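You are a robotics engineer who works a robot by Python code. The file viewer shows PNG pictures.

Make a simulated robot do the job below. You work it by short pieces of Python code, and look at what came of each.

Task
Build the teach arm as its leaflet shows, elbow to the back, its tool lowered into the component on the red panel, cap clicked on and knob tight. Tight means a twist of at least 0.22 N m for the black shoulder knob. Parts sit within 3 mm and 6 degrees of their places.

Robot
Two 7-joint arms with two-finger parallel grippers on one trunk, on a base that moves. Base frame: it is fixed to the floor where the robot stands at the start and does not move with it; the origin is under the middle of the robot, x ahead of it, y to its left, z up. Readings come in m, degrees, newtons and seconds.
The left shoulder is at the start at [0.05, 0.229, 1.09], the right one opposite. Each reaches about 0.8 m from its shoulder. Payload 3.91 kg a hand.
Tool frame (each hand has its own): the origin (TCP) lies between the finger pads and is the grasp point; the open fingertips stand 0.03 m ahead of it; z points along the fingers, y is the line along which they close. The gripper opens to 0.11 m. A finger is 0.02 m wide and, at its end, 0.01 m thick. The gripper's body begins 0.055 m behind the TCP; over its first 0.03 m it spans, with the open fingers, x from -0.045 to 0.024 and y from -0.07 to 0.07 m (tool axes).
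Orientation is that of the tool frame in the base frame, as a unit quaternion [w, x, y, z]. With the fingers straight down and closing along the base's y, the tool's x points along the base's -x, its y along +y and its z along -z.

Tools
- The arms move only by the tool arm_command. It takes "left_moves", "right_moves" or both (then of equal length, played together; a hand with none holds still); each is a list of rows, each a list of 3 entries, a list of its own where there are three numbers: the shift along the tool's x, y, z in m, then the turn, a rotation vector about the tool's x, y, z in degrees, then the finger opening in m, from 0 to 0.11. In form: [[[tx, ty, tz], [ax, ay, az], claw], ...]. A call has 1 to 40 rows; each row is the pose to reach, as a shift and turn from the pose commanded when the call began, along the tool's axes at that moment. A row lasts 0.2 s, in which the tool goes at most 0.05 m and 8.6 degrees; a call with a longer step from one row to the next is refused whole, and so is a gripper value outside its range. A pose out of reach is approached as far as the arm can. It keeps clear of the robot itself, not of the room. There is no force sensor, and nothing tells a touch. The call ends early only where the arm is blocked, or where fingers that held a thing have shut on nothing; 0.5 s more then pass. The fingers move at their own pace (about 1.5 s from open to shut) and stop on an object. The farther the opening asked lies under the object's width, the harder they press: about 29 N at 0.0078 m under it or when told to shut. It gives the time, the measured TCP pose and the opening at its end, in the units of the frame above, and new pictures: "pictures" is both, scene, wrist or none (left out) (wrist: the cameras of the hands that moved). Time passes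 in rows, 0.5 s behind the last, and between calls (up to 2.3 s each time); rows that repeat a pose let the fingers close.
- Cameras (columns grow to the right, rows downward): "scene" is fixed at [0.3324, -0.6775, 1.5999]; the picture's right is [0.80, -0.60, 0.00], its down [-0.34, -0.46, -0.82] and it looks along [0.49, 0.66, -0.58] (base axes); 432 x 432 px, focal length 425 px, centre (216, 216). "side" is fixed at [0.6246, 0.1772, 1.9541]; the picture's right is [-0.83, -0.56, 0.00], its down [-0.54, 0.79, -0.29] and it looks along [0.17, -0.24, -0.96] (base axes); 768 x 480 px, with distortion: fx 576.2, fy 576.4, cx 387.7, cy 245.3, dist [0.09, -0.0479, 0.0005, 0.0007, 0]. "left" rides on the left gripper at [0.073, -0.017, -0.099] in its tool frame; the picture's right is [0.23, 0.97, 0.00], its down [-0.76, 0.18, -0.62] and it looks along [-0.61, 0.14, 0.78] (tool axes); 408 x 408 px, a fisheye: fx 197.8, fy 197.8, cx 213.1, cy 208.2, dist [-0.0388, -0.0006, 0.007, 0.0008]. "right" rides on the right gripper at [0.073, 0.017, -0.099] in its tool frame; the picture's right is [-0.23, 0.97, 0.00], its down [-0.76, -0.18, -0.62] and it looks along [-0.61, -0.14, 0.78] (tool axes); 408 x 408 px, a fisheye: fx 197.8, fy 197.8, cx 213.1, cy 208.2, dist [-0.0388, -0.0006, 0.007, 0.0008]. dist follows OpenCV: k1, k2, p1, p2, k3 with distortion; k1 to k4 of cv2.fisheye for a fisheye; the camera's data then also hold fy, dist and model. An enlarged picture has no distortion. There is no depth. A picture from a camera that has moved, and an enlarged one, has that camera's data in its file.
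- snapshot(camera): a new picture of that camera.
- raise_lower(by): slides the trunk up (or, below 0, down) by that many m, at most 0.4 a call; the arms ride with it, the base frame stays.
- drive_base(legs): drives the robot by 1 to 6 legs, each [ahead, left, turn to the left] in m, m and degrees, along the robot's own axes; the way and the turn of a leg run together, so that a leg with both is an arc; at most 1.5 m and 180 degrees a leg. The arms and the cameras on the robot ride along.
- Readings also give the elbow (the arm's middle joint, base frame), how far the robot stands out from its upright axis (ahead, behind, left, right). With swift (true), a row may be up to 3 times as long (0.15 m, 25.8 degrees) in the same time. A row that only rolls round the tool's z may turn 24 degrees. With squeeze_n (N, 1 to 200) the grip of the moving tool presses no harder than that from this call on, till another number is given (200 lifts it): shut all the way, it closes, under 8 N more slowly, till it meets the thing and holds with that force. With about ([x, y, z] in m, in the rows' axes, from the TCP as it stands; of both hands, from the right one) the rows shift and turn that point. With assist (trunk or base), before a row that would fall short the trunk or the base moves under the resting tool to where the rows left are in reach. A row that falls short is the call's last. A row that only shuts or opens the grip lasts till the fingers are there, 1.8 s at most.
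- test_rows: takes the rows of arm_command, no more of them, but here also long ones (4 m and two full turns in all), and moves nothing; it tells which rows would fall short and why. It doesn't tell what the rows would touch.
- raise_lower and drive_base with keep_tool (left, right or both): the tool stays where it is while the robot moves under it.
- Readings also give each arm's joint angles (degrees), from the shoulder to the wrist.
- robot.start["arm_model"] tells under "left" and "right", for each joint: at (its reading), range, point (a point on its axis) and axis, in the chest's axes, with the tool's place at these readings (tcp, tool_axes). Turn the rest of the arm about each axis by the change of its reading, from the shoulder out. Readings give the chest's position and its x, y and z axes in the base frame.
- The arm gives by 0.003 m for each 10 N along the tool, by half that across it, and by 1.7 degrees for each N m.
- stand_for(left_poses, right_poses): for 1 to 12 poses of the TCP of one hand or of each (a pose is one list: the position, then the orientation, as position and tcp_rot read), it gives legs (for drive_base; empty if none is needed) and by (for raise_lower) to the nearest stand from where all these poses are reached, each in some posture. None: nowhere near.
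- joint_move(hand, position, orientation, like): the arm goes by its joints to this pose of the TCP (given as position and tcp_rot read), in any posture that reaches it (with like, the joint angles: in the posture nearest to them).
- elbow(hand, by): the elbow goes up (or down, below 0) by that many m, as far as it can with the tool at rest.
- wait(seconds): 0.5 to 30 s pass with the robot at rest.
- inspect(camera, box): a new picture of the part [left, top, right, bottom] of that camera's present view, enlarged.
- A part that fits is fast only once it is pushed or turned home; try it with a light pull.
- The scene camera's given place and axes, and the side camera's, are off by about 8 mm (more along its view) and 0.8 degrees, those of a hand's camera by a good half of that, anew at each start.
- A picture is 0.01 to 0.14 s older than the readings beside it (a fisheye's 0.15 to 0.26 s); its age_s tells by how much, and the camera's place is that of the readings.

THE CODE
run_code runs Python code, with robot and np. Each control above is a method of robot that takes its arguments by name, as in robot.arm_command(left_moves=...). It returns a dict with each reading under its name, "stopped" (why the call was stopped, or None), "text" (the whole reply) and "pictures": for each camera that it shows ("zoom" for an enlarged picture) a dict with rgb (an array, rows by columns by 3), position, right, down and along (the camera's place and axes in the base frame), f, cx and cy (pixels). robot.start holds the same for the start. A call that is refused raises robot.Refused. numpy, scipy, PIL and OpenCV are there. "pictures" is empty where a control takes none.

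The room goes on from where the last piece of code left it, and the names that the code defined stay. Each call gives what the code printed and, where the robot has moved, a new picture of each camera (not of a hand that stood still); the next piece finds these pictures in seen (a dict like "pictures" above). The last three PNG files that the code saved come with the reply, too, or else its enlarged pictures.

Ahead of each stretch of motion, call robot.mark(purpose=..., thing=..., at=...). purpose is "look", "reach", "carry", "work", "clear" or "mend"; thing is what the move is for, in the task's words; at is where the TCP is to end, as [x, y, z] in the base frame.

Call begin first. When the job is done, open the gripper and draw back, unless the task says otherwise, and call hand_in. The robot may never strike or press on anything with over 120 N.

Request:
begin()

```text
The code runs in /workdir/runs/start0.
clock: 0.0
left_position: [0.5438, 0.2263, 1.0543]
left_tcp_rot: [0.001, 0.0, 1.0, 0.001]
left_gripper_width: 0.1101
left_joint angles: [94.5, 32.6, -67.1, 71.8, 85.5, -115.2, 38.9]
left_elbow: [0.3201, 0.3808, 1.1193]
right_position: [0.3709, -0.1904, 1.1001]
right_tcp_rot: [0.001, 0.001, 1.0, 0.0]
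right_gripper_width: 0.11
right_joint angles: [104.8, 46.1, -68.8, 110.7, -67.2, 115.2, -108.2]
right_elbow: [0.2665, -0.4427, 1.1537]
trunk travel left (down, up): [-0.31, 0.193]
robot x, y, heading: [0.0053, -0.0016, -0.0]
stands out: [0.592, 0.295, 0.453, 0.507]
chest position: [-0.0005, 0.0006, 1.0908]
chest axes: [[1.0, 0.0, 0.0], [0.0, 1.0, 0.0], [0.0, 0.0, 1.0]]
at 0 s; pictures: scene, right, left, side
```

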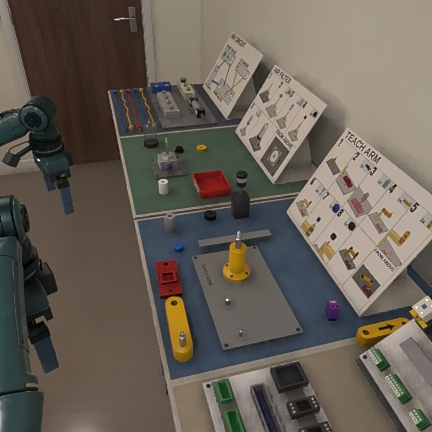

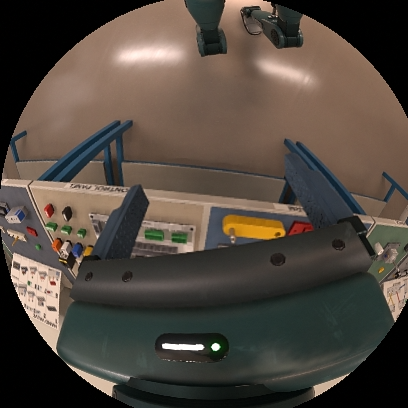

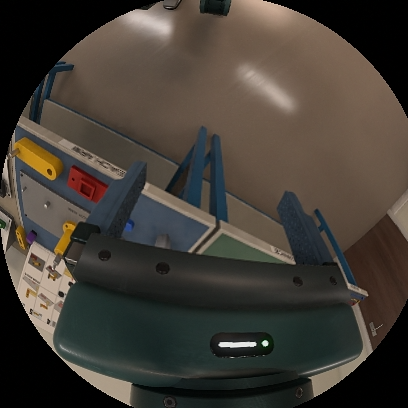

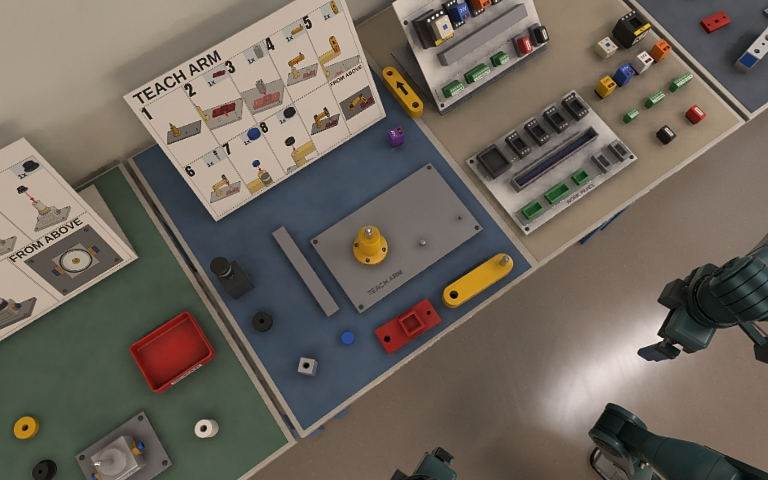

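```python
from PIL import Image
import cv2
def sv(r,name,key='zoom'):
    Image.fromarray(r['pictures'][key]['rgb']).save(name)
r=robot.inspect(camera='side',box=[120,0,390,230]); sv(r,'a.png'); print(r['text'], r['pictures']['zoom']['rgb'].shape)
r=robot.inspect(camera='scene',box=[280,125,432,320]); sv(r,'b.png'); print(r['pictures']['zoom']['rgb'].shape)
print(robot.start.keys()); print(robot.start['arm_model'])
print({k:v for k,v in r['pictures']['zoom'].items() if k!='rgb'})
```

```text
2.12 times; it has an f, cx and cy of its own (480, 768, 3)
(432, 432, 3)
dict_keys(['stopped', 'text', 'clock', 'left_position', 'left_tcp_rot', 'left_gripper_width', 'left_joint angles', 'left_elbow', 'right_position', 'right_tcp_rot', 'right_gripper_width', 'right_joint angles', 'right_elbow', 'trunk travel left (down, up)', 'robot x, y, heading', 'stands out', 'chest position', 'chest axes', 'pictures', 'arm_model'])
{'left': {'at': [94.48, 32.61, -67.14, 71.77, 85.52, -115.17, 38.92], 'range': [[-66.0, 170.0], [-23.0, 147.0], [-147.0, 147.0], [2.0, 144.0], [-164.0, 164.0], [-115.0, 115.0], [-172.0, 172.0]], 'point': [[0.05, 0.1646, 0.0], [0.05, 0.229, 0.0], [0.1281, 0.2791, 0.0061], [0.3196, 0.3806, 0.0289], [0.4003, 0.3411, 0.0683], [0.5439, 0.2251, 0.155], [0.5439, 0.2251, 0.1]], 'axis': [[0.0, -1.0, 0.0], [-0.078, 0.0, 0.997], [-0.8397, -0.539, -0.0657], [0.2806, -0.3272, -0.9023], [-0.7043, 0.5686, -0.4252], [-0.6282, -0.778, 0.0002], [0.0002, 0.0001, 1.0]], 'slides': [False, False, False, False, False, False, False], 'tcp': [0.5439, 0.2251, -0.035], 'tool_axes': [[-1.0, -0.0001, 0.0002], [-0.0001, 1.0, -0.0001], [-0.0002, -0.0001, -1.0]]}, 'right': {'at': [104.81, 46.06, -68.76, 110.72, -67.22, 115.16, -108.21], 'range': [[-66.0, 170.0], [-23.0, 147.0], [-147.0, 147.0], [2.0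, 144.0], [-164.0, 164.0], [-115.0, 115.0], [-172.0, 172.0]], 'point': [[0.05, -0.1646, 0.0], [0.05, -0.229, 0.0], [0.1124, -0.296, 0.0165], [0.2691, -0.4393, 0.0654], [0.3127, -0.3657, 0.1132], [0.3704, -0.1903, 0.2], [0.3705, -0.1903, 0.145]], 'axis': [[0.0, -1.0, 0.0], [0.2556, 0.0, -0.9668], [0.6708, -0.7201, 0.1773], [-0.4904, -0.2514, 0.8345], [0.2829, 0.8597, 0.4252], [-0.9499, 0.3126, 0.0], [0.0, 0.0001, -1.0]], 'slides': [False, False, False, False, False, False, False], 'tcp': [0.3705, -0.1903, 0.01], 'tool_axes': [[-1.0, 0.0001, 0.0], [0.0001, 1.0, 0.0001], [0.0, 0.0001, -1.0]]}}
{'position': array([ 0.3324, -0.6775,  1.5999]), 'right': array([ 0.8036, -0.5952,  0.    ]), 'down': array([-0.3434, -0.4636, -0.8168]), 'along': array([ 0.4861,  0.6564, -0.5769]), 'f': 941.1, 'cx': -46.5, 'cy': 201.6, 'age_s': 0.033}
at 0 s; pictures: a.png, b.png
```

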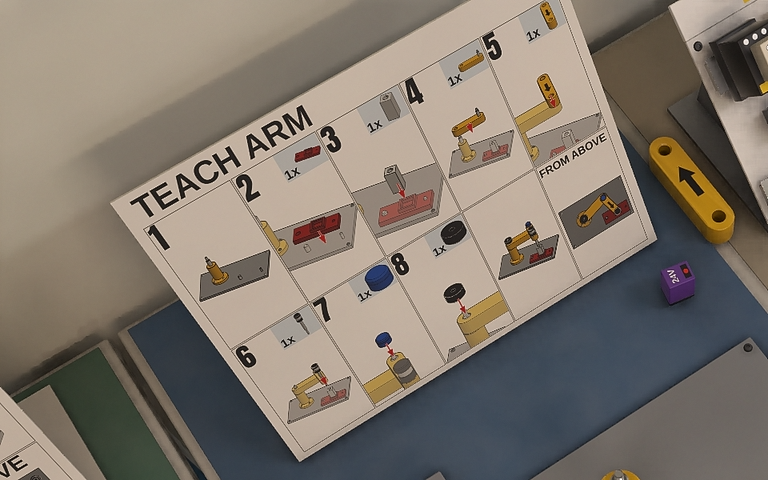

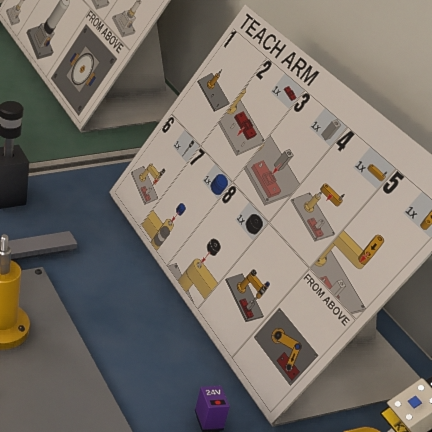

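```python
def zoom(cam,box,name=None,rot=0,scale=1):
    r=robot.inspect(camera=cam,box=box); p=r['pictures']['zoom']
    if name:
        im=Image.fromarray(p['rgb'])
        if scale!=1: im=im.resize((int(im.width*scale),int(im.height*scale)),Image.LANCZOS)
        if rot: im=im.rotate(rot,Image.BICUBIC,expand=True)
        im.save(name)
    return p
p=zoom('side',[140,65,268,145],'a.png',rot=-28,scale=1.3)
p=zoom('side',[220,30,348,110],'b.png',rot=-28,scale=1.3)
p=zoom('side',[275,5,403,85],'c.png',rot=-28,scale=1.3)
```

```text
at 0 s; pictures: a.png, b.png, c.png
```

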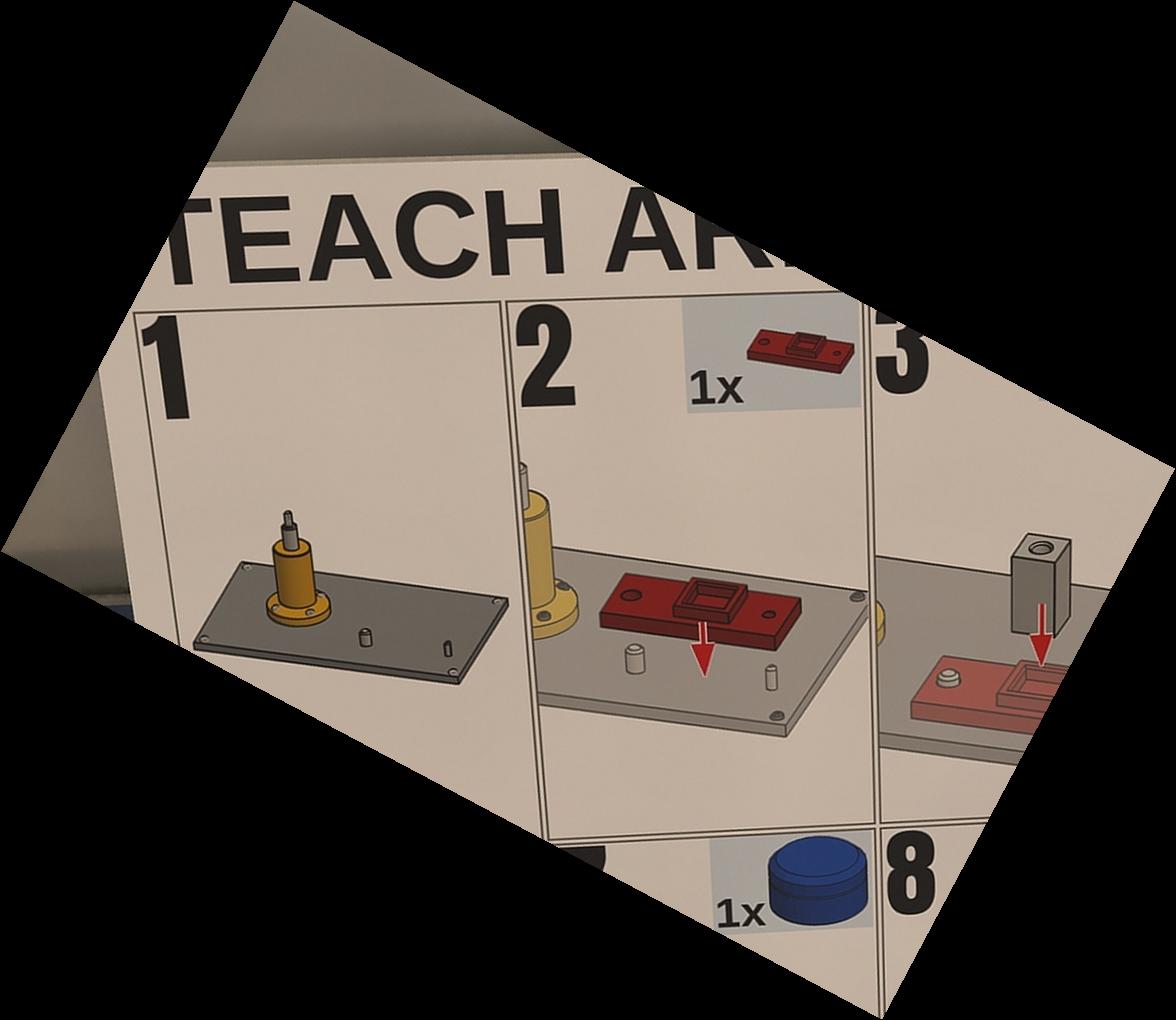

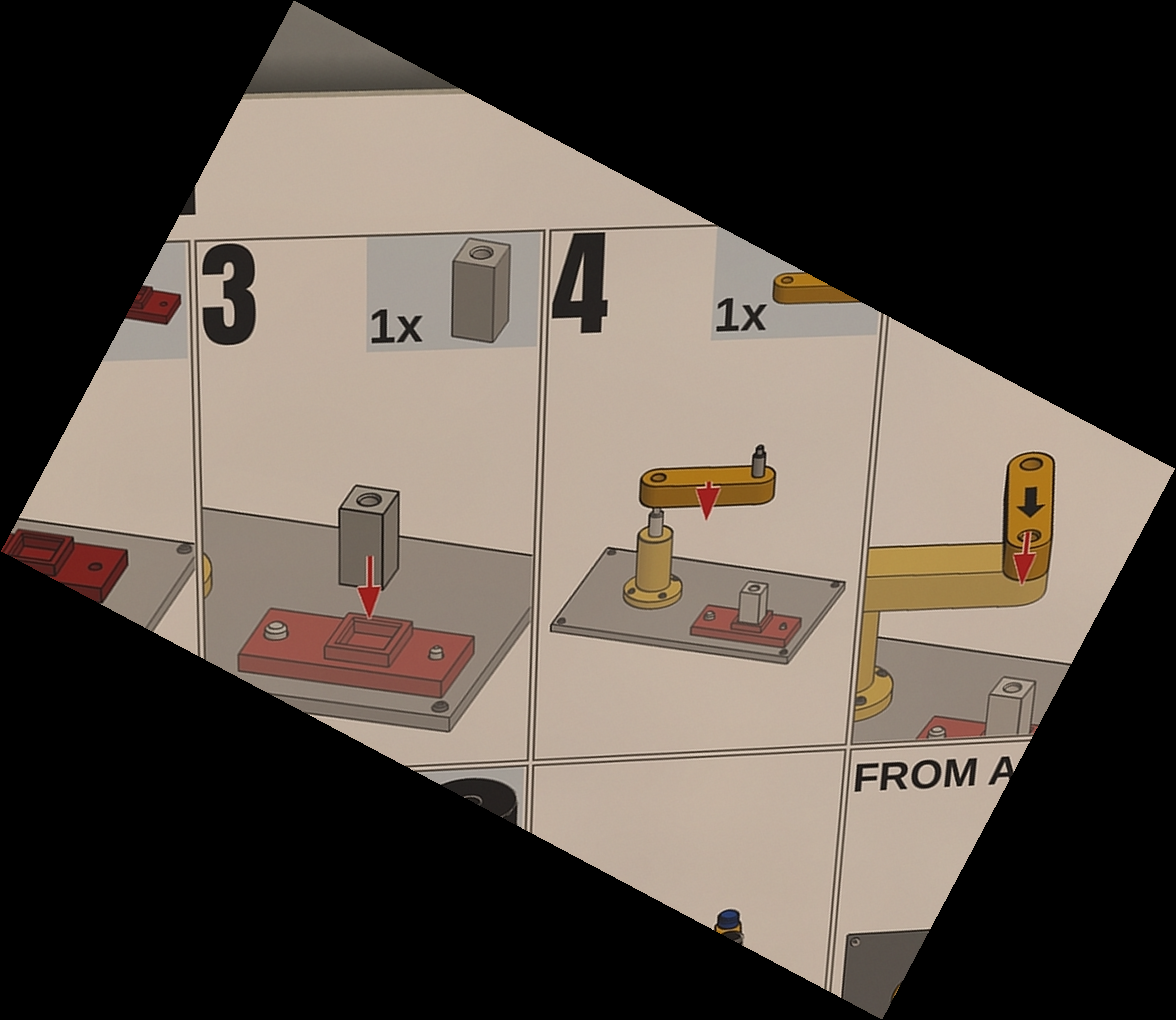

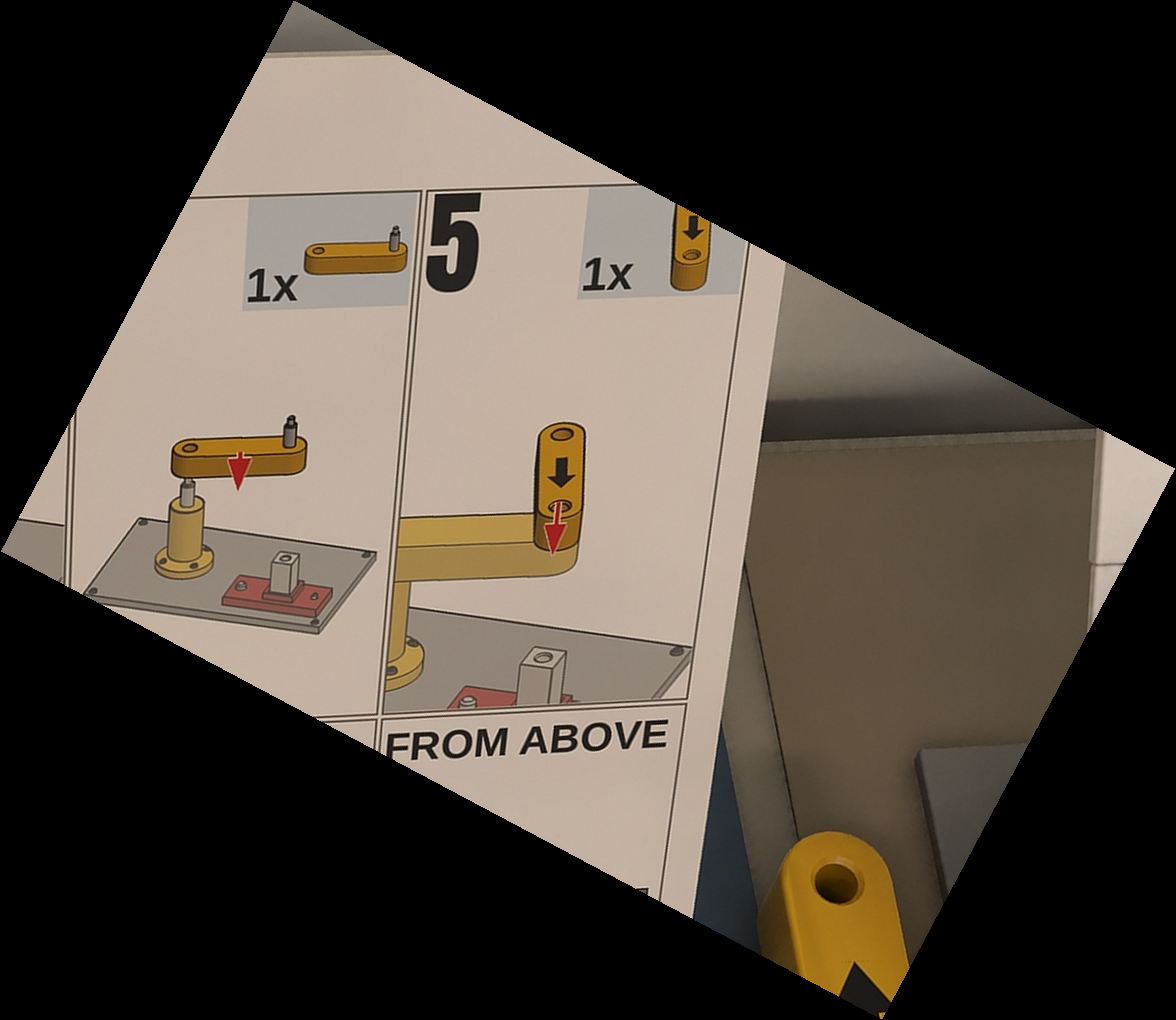

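```python
p=zoom('side',[170,125,298,205],'a.png',rot=-28,scale=1.3)
p=zoom('side',[230,95,358,175],'b.png',rot=-28,scale=1.3)
p=zoom('side',[280,60,408,140],'c.png',rot=-28,scale=1.3)
```

```text
at 0 s; pictures: a.png, b.png, c.png
```

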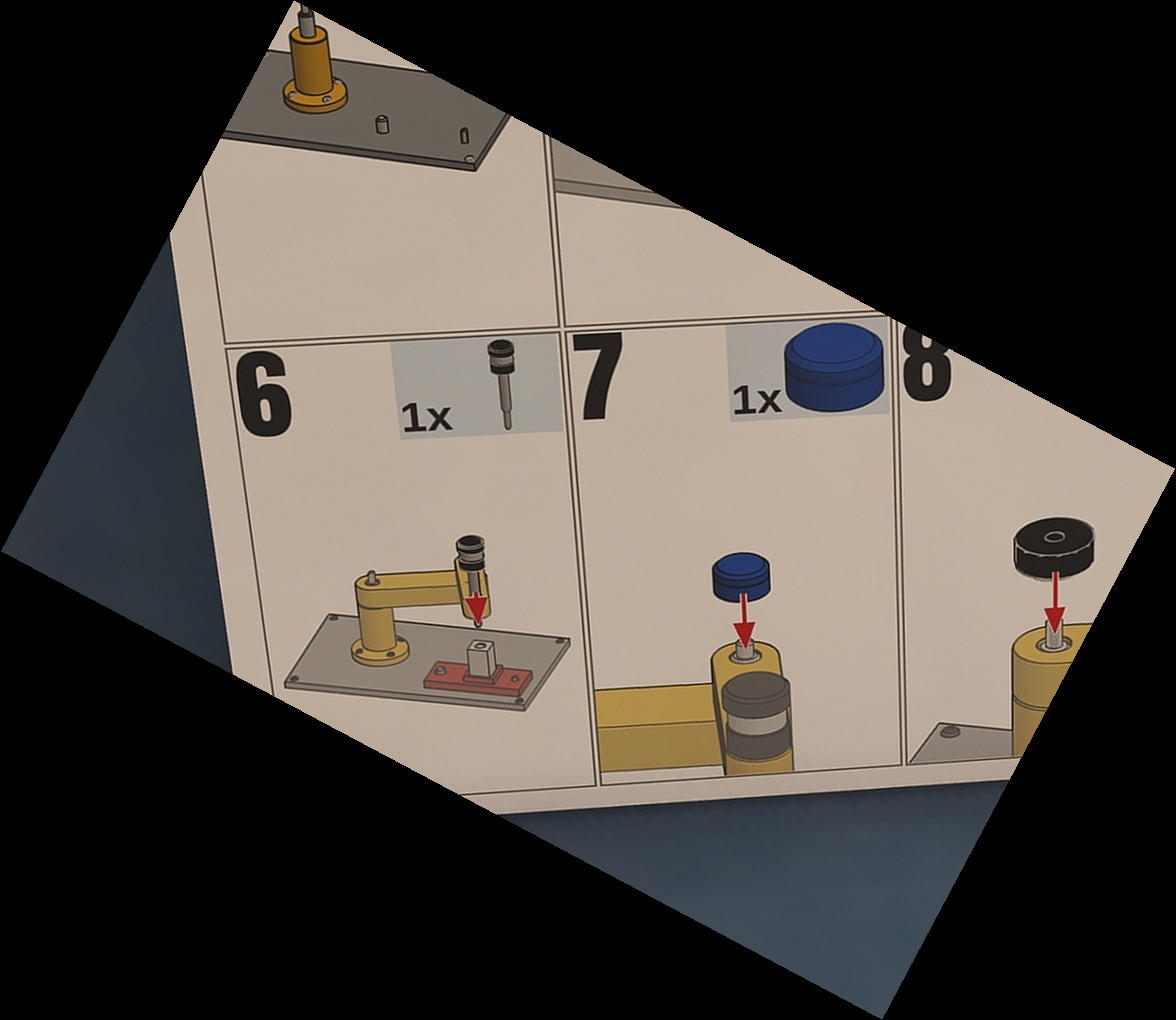

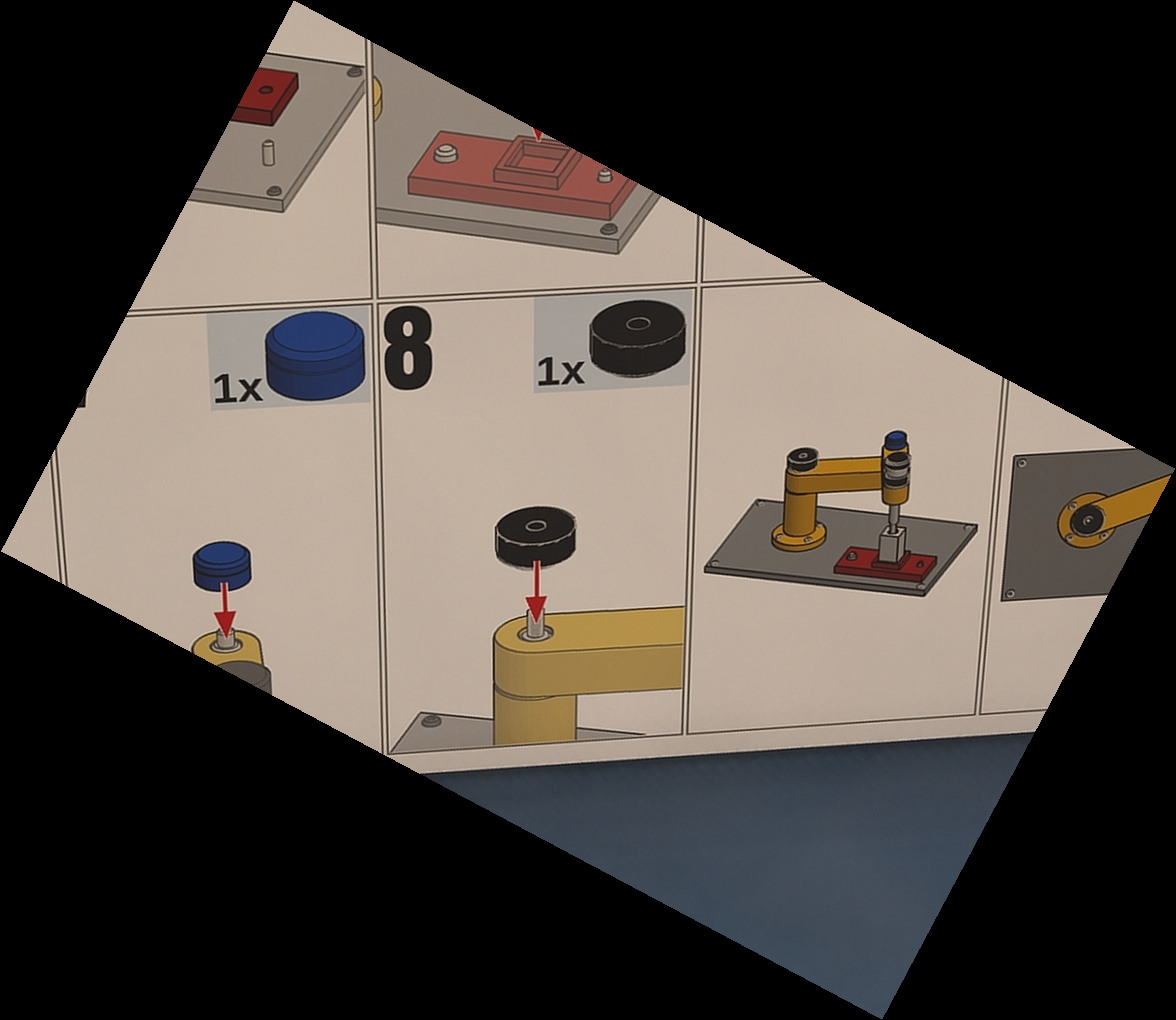

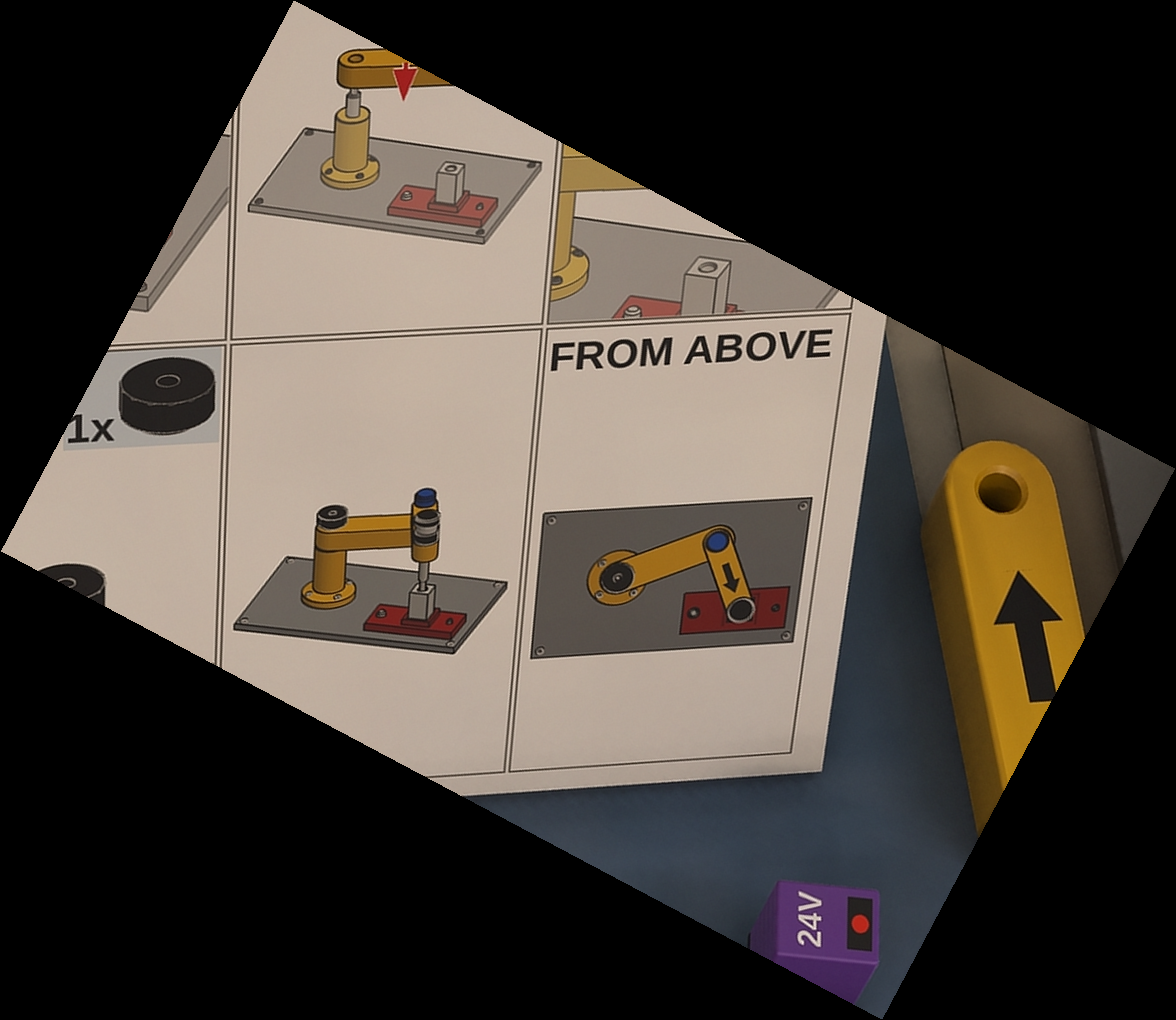

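```python
p=zoom('side',[190,230,382,400],'a.png',scale=1.3)
p=zoom('side',[340,220,532,370],'b.png',scale=1.3)
p=zoom('side',[330,50,490,170],'c.png',scale=1.3)
```

```text
at 0 s; pictures: a.png, b.png, c.png
```

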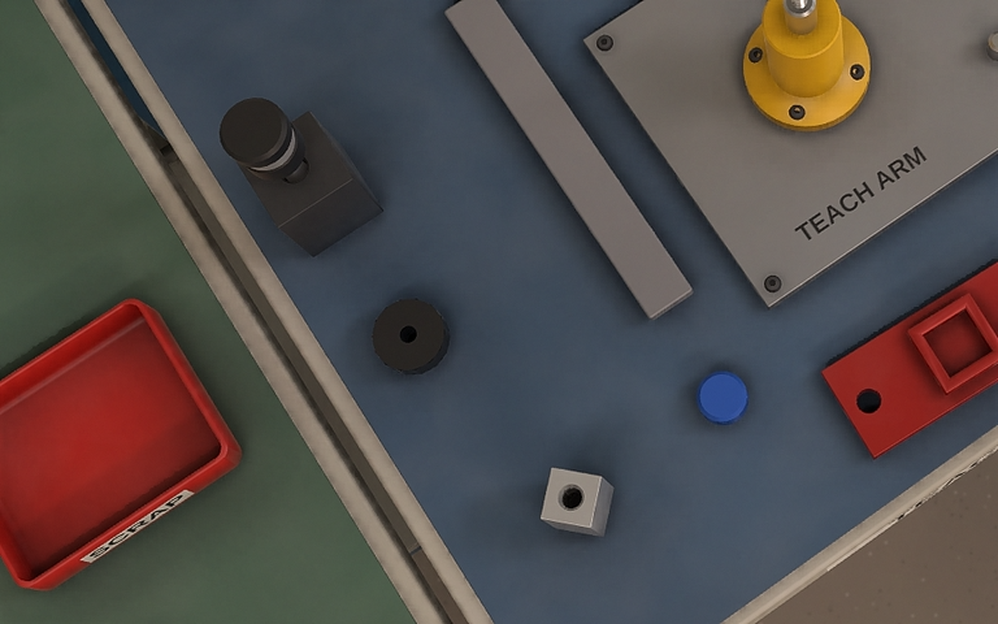

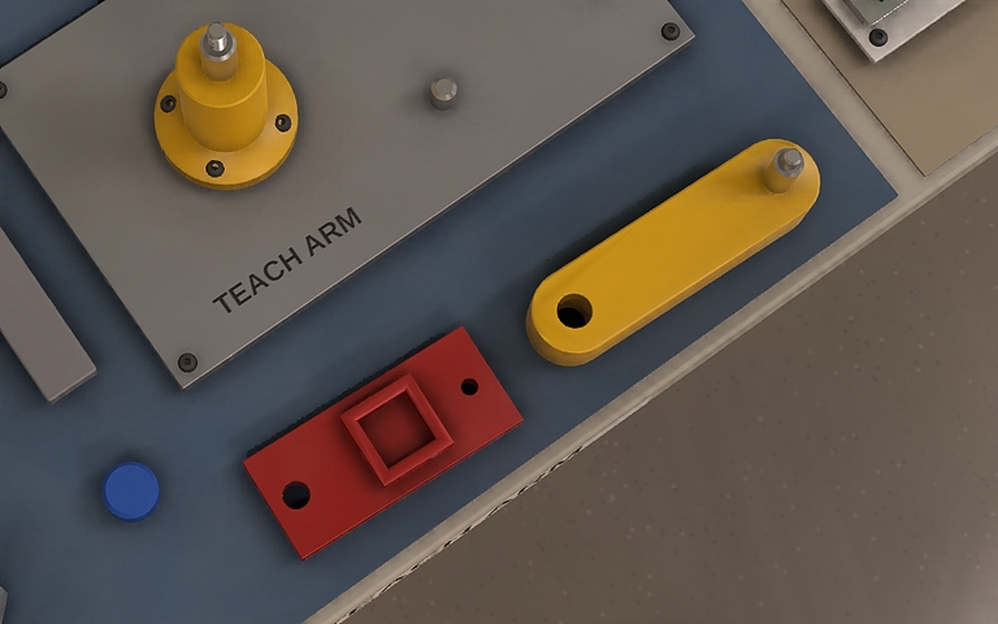

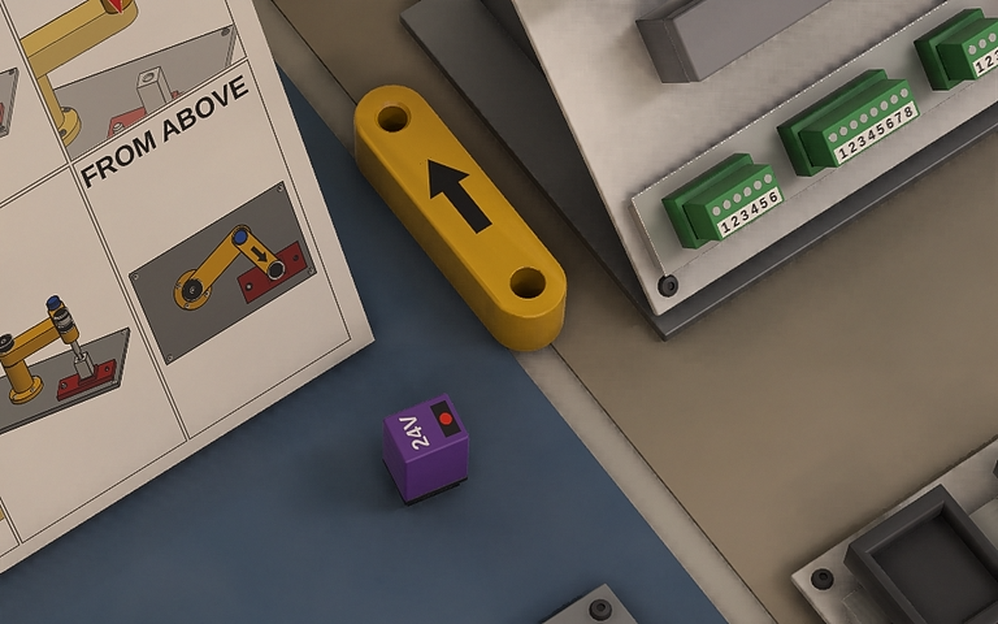

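```python
p=zoom('scene',[150,160,280,290],'a.png',scale=2)
p=zoom('scene',[140,240,270,370],'b.png',scale=2)
p=zoom('scene',[310,260,432,382],'c.png',scale=2)
```

```text
at 0 s; pictures: a.png, b.png, c.png
```

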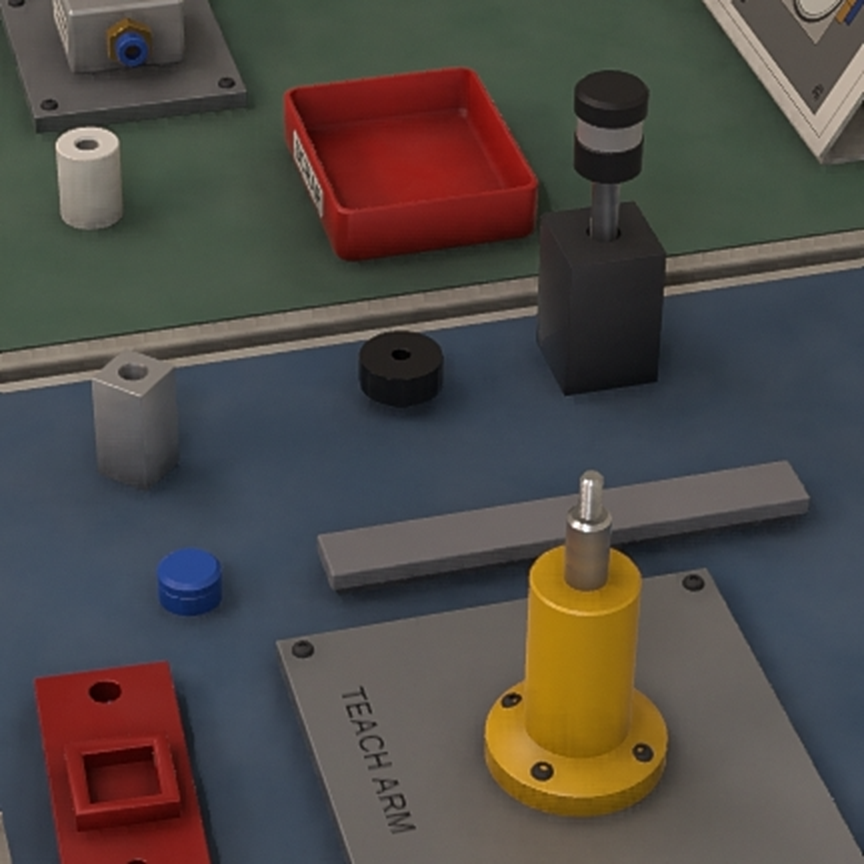

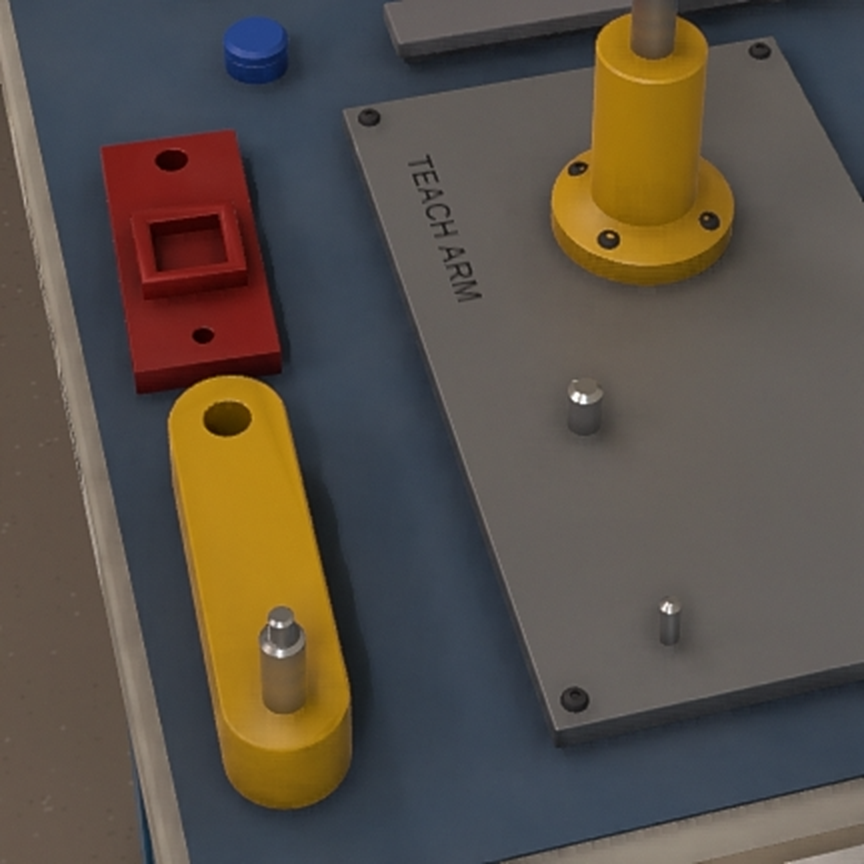

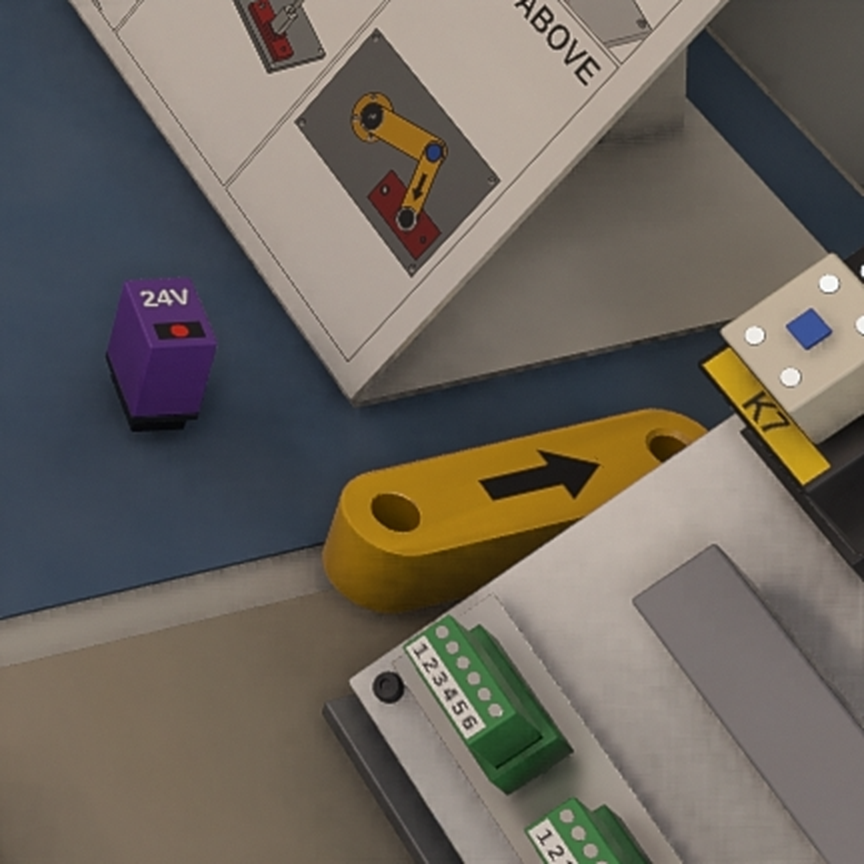

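```python
from scipy.spatial.transform import Rotation as Rot
from scipy.optimize import least_squares
S=robot.start['pictures']
for k,v in S.items(): print(k,{a:b for a,b in v.items() if a!='rgb'})
def camR(p): return np.array([p['right'],p['down'],p['along']],float).T
def ray_c(p,u,v):
    K=np.array([[p['f'],0,p['cx']],[0,p.get('fy',p['f']),p['cy']],[0,0,1]])
    pt=np.array([[[u,v]]],float)
    if 'dist' in p and p['dist'] is not None:
        if len(p['dist'])==4: x=cv2.fisheye.undistortPoints(pt,K,np.array(p['dist'],float))[0,0]
        else: x=cv2.undistortPoints(pt,K,np.array(p['dist'],float))[0,0]
    else: x=[(u-K[0,2])/K[0,0],(v-K[1,2])/K[1,1]]
    d=np.array([x[0],x[1],1.]); return d/np.linalg.norm(d)
def ray0(p,u,v): return np.array(p['position'],float), camR(p)@ray_c(p,u,v)
def tri(rays):
    A=np.zeros((3,3));b=np.zeros(3)
    for o,d in rays:
        M=np.eye(3)-np.outer(d,d);A+=M;b+=M@o
    X=np.linalg.solve(A,b)
    return X,[float(np.linalg.norm(np.cross(X-o,d))) for o,d in rays]
pts={'cap':((178.5,246),(347.5,338)),'knob':((210.3,213.3),(261.5,321)),'comp':((170,216),(306.5,366)),'tool':((242,174),(220,266)),'stud':((239,232),(368.5,229.5)),
'p1':((228,298.5),(422.5,242)),'p2':((241,331),(460,217.5)),'elbowpin':((182,333),(506.5,259)),'l1hole':((174,303),(454,295)),'redbig':((166,264),(386.5,339)),'l2a':((366,332),(413.5,106)),
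'c1':((191.5,256.5),(360,312.5)),'c2':((256.5,245.5),(310.5,242)),'c3':((223,350),(483,228.5))}
np.set_printoptions(precision=4,suppress=True,linewidth=150)
for k,(a,b) in pts.items(): print(k,*tri([ray0(S['scene'],*a),ray0(S['side'],*b)]))
```

```text
scene {'position': array([ 0.3324, -0.6775,  1.5999]), 'right': array([ 0.8036, -0.5952,  0.    ]), 'down': array([-0.3434, -0.4636, -0.8168]), 'along': array([ 0.4861,  0.6564, -0.5769]), 'f': 424.8, 'cx': 216.0, 'cy': 216.0, 'age_s': 0.033}
right {'position': array([ 0.2964, -0.1731,  1.1994]), 'right': array([0.2272, 0.9738, 0.0017]), 'down': array([ 0.7617, -0.1787,  0.6228]), 'along': array([ 0.6068, -0.1402, -0.7824]), 'f': 197.8, 'cx': 213.1, 'cy': 208.2, 'fy': 197.8, 'dist': array([-0.0388, -0.0006,  0.007 ,  0.0008]), 'model': 'fisheye', 'age_s': 0.18}
left {'position': array([0.4716, 0.2074, 1.1535]), 'right': array([-2.273e-01,  9.738e-01,  5.000e-04]), 'down': array([0.7611, 0.1773, 0.6239]), 'along': array([ 0.6075,  0.1422, -0.7815]), 'f': 197.8, 'cx': 213.1, 'cy': 208.2, 'fy': 197.8, 'dist': array([-0.0388, -0.0006,  0.007 ,  0.0008]), 'model': 'fisheye', 'age_s': 0.257}
side {'position': array([0.6246, 0.1772, 1.9541]), 'right': array([-0.8255, -0.5645,  0.    ]), 'down': array([-0.5396,  0.7892, -0.2932]), 'along': array([ 0.1655, -0.242 , -0.9561]), 'f': 576.2, 'cx': 387.7, 'cy': 245.3, 'fy': 576.4, 'dist': array([ 0.09  , -0.0479,  0.0005,  0.0007,  0.    ]), 'model': 'radial', 'age_s': 0.043}
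cap [0.7745 0.094  0.8764] [0.0035255184053354024, 0.0035243505293002394]
knob [0.9248 0.1581 0.8844] [0.004732102550060027, 0.00473129572474662]
comp [0.8008 0.1771 0.9164] [0.004213395222151356, 0.004212414379848556]
tool [1.01   0.1243 1.0022] [0.0065564813197790854, 0.006556327518073986]
stud [ 0.84   -0.0733  0.9954] [0.005739362824990309, 0.005739273040358114]
p1 [ 0.7611 -0.1398  0.8811] [0.003252183367037468, 0.003251408805398025]
p2 [ 0.7288 -0.2263  0.8751] [0.003582708856460637, 0.003582125902883016]
elbowpin [ 0.6083 -0.188   0.9194] [0.0018073506831761785, 0.0018055517730336834]
l1hole [ 0.6527 -0.0832  0.8873] [0.0017707307367910803, 0.001768627754651378]
redbig [0.7128 0.0548 0.8734] [0.0024976621814338518, 0.00249594623346794]
l2a [ 0.9446 -0.3849  0.8702] [0.003972820744591992, 0.003973019179939446]
c1 [0.7824 0.0418 0.8718] [0.002442326610478511, 0.002440641996969645]
c2 [ 0.9483 -0.0206  0.8673] [0.0063470284867248, 0.0063469213135324215]
c3 [ 0.6771 -0.2355  0.8628] [0.0006637983996448122, 0.0006589206513630539]
at 0 s; pictures: none, as the robot has not moved
```

```python
p=zoom('right',[60,0,400,260],'a.png',scale=2); ZR=p
p=zoom('left',[20,0,360,280],'b.png',scale=2); ZL=p
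p=zoom('side',[380,240,768,480],'c.png',scale=1.3); ZS=p
for p in (ZR,ZL,ZS): print({a:b for a,b in p.items() if a!='rgb'})
```

```text
{'position': array([ 0.2964, -0.1731,  1.1994]), 'right': array([0.2272, 0.9738, 0.0017]), 'down': array([ 0.7617, -0.1787,  0.6228]), 'along': array([ 0.6068, -0.1402, -0.7824]), 'f': 95.1, 'cx': 203.8, 'cy': 203.8, 'age_s': 0.18}
{'position': array([0.4716, 0.2074, 1.1535]), 'right': array([-0.2273,  0.9738,  0.0005]), 'down': array([0.7611, 0.1773, 0.6239]), 'along': array([ 0.6075,  0.1422, -0.7815]), 'f': 95.1, 'cx': 203.8, 'cy': 203.8, 'age_s': 0.257}
{'position': array([0.6246, 0.1772, 1.9541]), 'right': array([-0.8255, -0.5645,  0.    ]), 'down': array([-0.5396,  0.7892, -0.2932]), 'along': array([ 0.1655, -0.242 , -0.9561]), 'f': 1168.7, 'cx': 17.3, 'cy': 10.5, 'age_s': 0.043}
at 0 s; pictures: a.png, b.png, c.png
```

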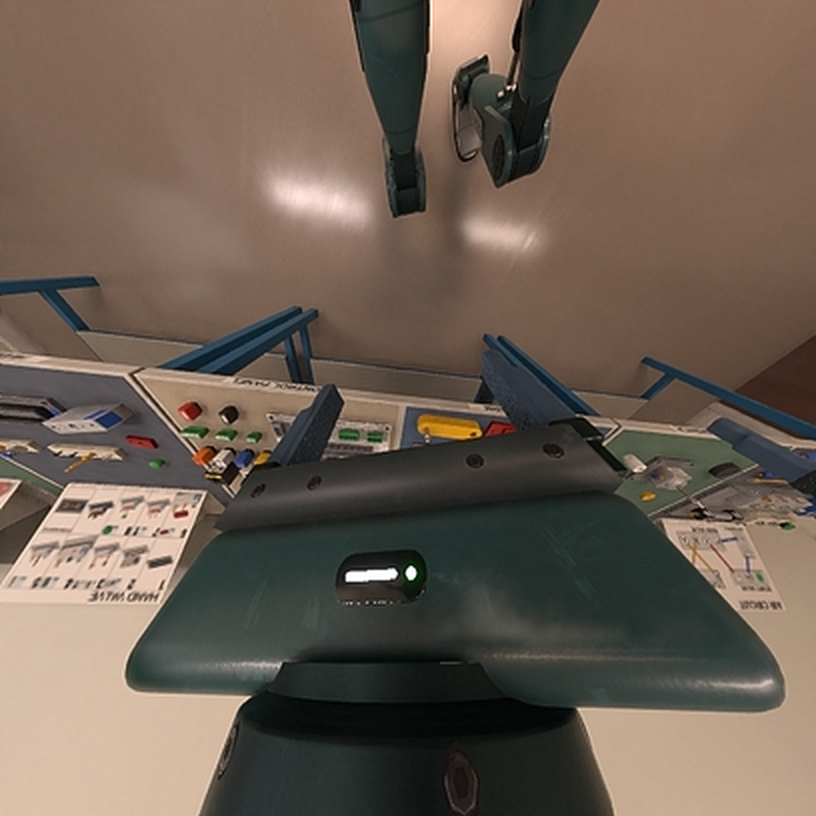

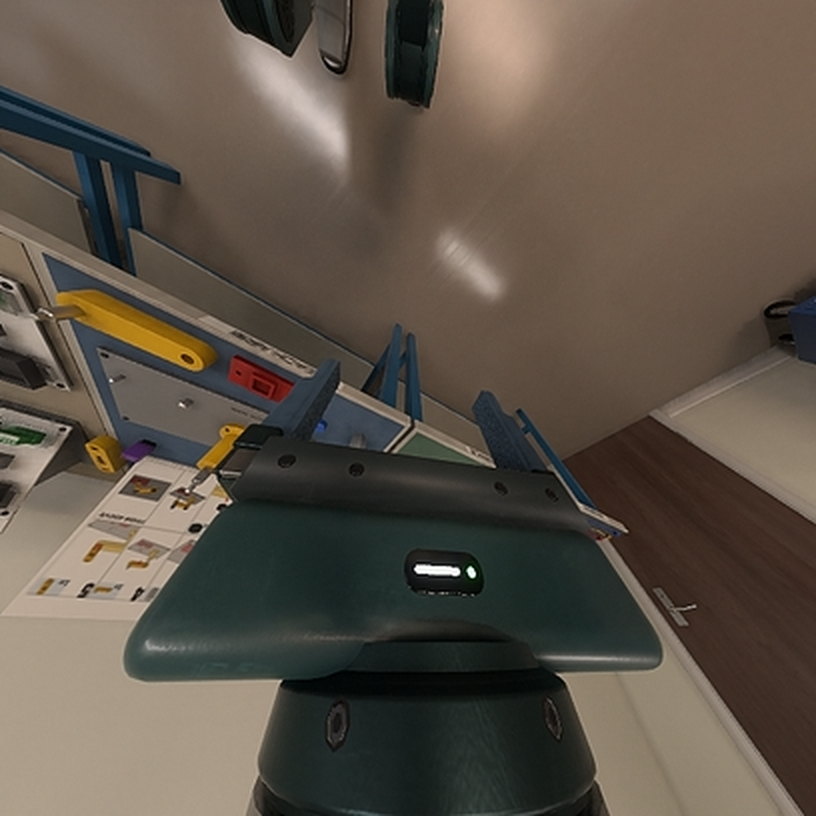

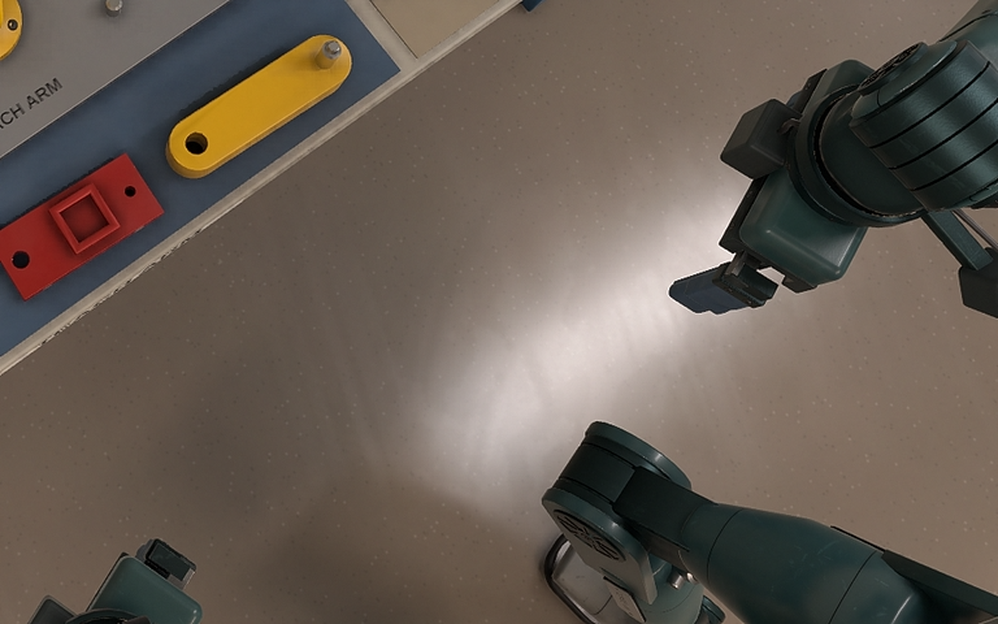

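```python
from PIL import ImageDraw
P={}
def z6(cam,u,v,fac=6):
    W,H={'side':(768,480),'scene':(432,432)}.get(cam,(408,408))
    w,h=W/fac,H/fac
    l=min(max(u-w/2,0),W-w);t=min(max(v-h/2,0),H-h)
    p=dict(robot.inspect(camera=cam,box=[int(round(l)),int(round(t)),int(round(l)+round(w)),int(round(t)+round(h))])['pictures']['zoom']); p['cam']=cam
    return p
for n,(u,v) in {'s_red':(408,326),'s_l1':(478,280),'s_pins':(445,228),'s_col':(355,250),'s_cap':(330,345),'s_tool':(240,295),'s_l2':(403,105),'s_c4':(420,160)}.items(): P[n]=z6('side',u,v)
for n,(u,v) in {'c_red':(175,272),'c_l1':(185,328),'c_pins':(235,322),'c_col':(232,260),'c_cap':(185,228),'c_tool':(228,198),'c_l2':(380,330),'c_c4':(310,320)}.items(): P[n]=z6('scene',u,v)
def show(p,name,scale=2,crop=None,marks=(),lines=(),grid=50,gain=1.0):
    a=p['rgb']
    if gain!=1: a=(255*(a/255.)**(1/gain)).astype(np.uint8)
    x0,y0,x1,y1=crop or (0,0,a.shape[1],a.shape[0])
    im=Image.fromarray(a).crop((x0,y0,x1,y1)).resize((int((x1-x0)*scale),int((y1-y0)*scale)),Image.BICUBIC)
    d=ImageDraw.Draw(im)
    T=lambda u,v:((u-x0)*scale,(v-y0)*scale)
    for m in marks:
        x,y=T(m[0],m[1]); d.line([x-5,y,x+5,y],fill=(0,255,0)); d.line([x,y-5,x,y+5],fill=(0,255,0))
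        if len(m)>2: d.text((x+6,y+2),str(m[2]),fill=(0,255,0))
    for L in lines:
        for q in L:
            x,y=T(*q); d.point([x,y],fill=(0,255,255))
    if name: im.save(name)
    return im
def mont(ims,name,cols=2):
    w=max(i.width for i in ims);h=max(i.height for i in ims);rows=(len(ims)+cols-1)//cols
    M=Image.new('RGB',(w*cols,h*rows))
    for k,i in enumerate(ims): M.paste(i,((k%cols)*w,(k//cols)*h))
    M.save(name)
mont([show(P[n],None,1) for n in ('s_red','s_l1','s_pins','s_col')],'a.png')
mont([show(P[n],None,1) for n in ('s_cap','s_tool','s_l2','s_c4')],'b.png')
mont([show(P[n],None,1) for n in ('c_red','c_l1','c_pins','c_col','c_cap','c_tool','c_l2','c_c4')],'c.png',3)
for n in P: print(n,P[n]['f'],P[n]['cx'],P[n]['cy'])
```

```text
s_red 3462.9 262.5 -243.1
s_l1 3466.0 -155.9 31.6
s_pins 3462.5 41.3 343.7
s_col 3459.0 579.4 211.7
s_cap 3471.7 729.9 -357.5
s_tool 3466.0 1264.8 -57.5
s_l2 3471.7 292.5 1079.6
s_c4 3467.3 190.3 751.3
c_red 2548.7 462.0 -120.0
c_l1 2548.7 402.0 -456.0
c_pins 2548.7 102.0 -420.0
c_col 2548.7 120.0 -48.0
c_cap 2548.7 402.0 144.0
c_tool 2548.7 144.0 324.0
c_l2 2548.7 -768.0 -468.0
c_c4 2548.7 -348.0 -408.0
at 0 s; pictures: a.png, b.png, c.png
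```

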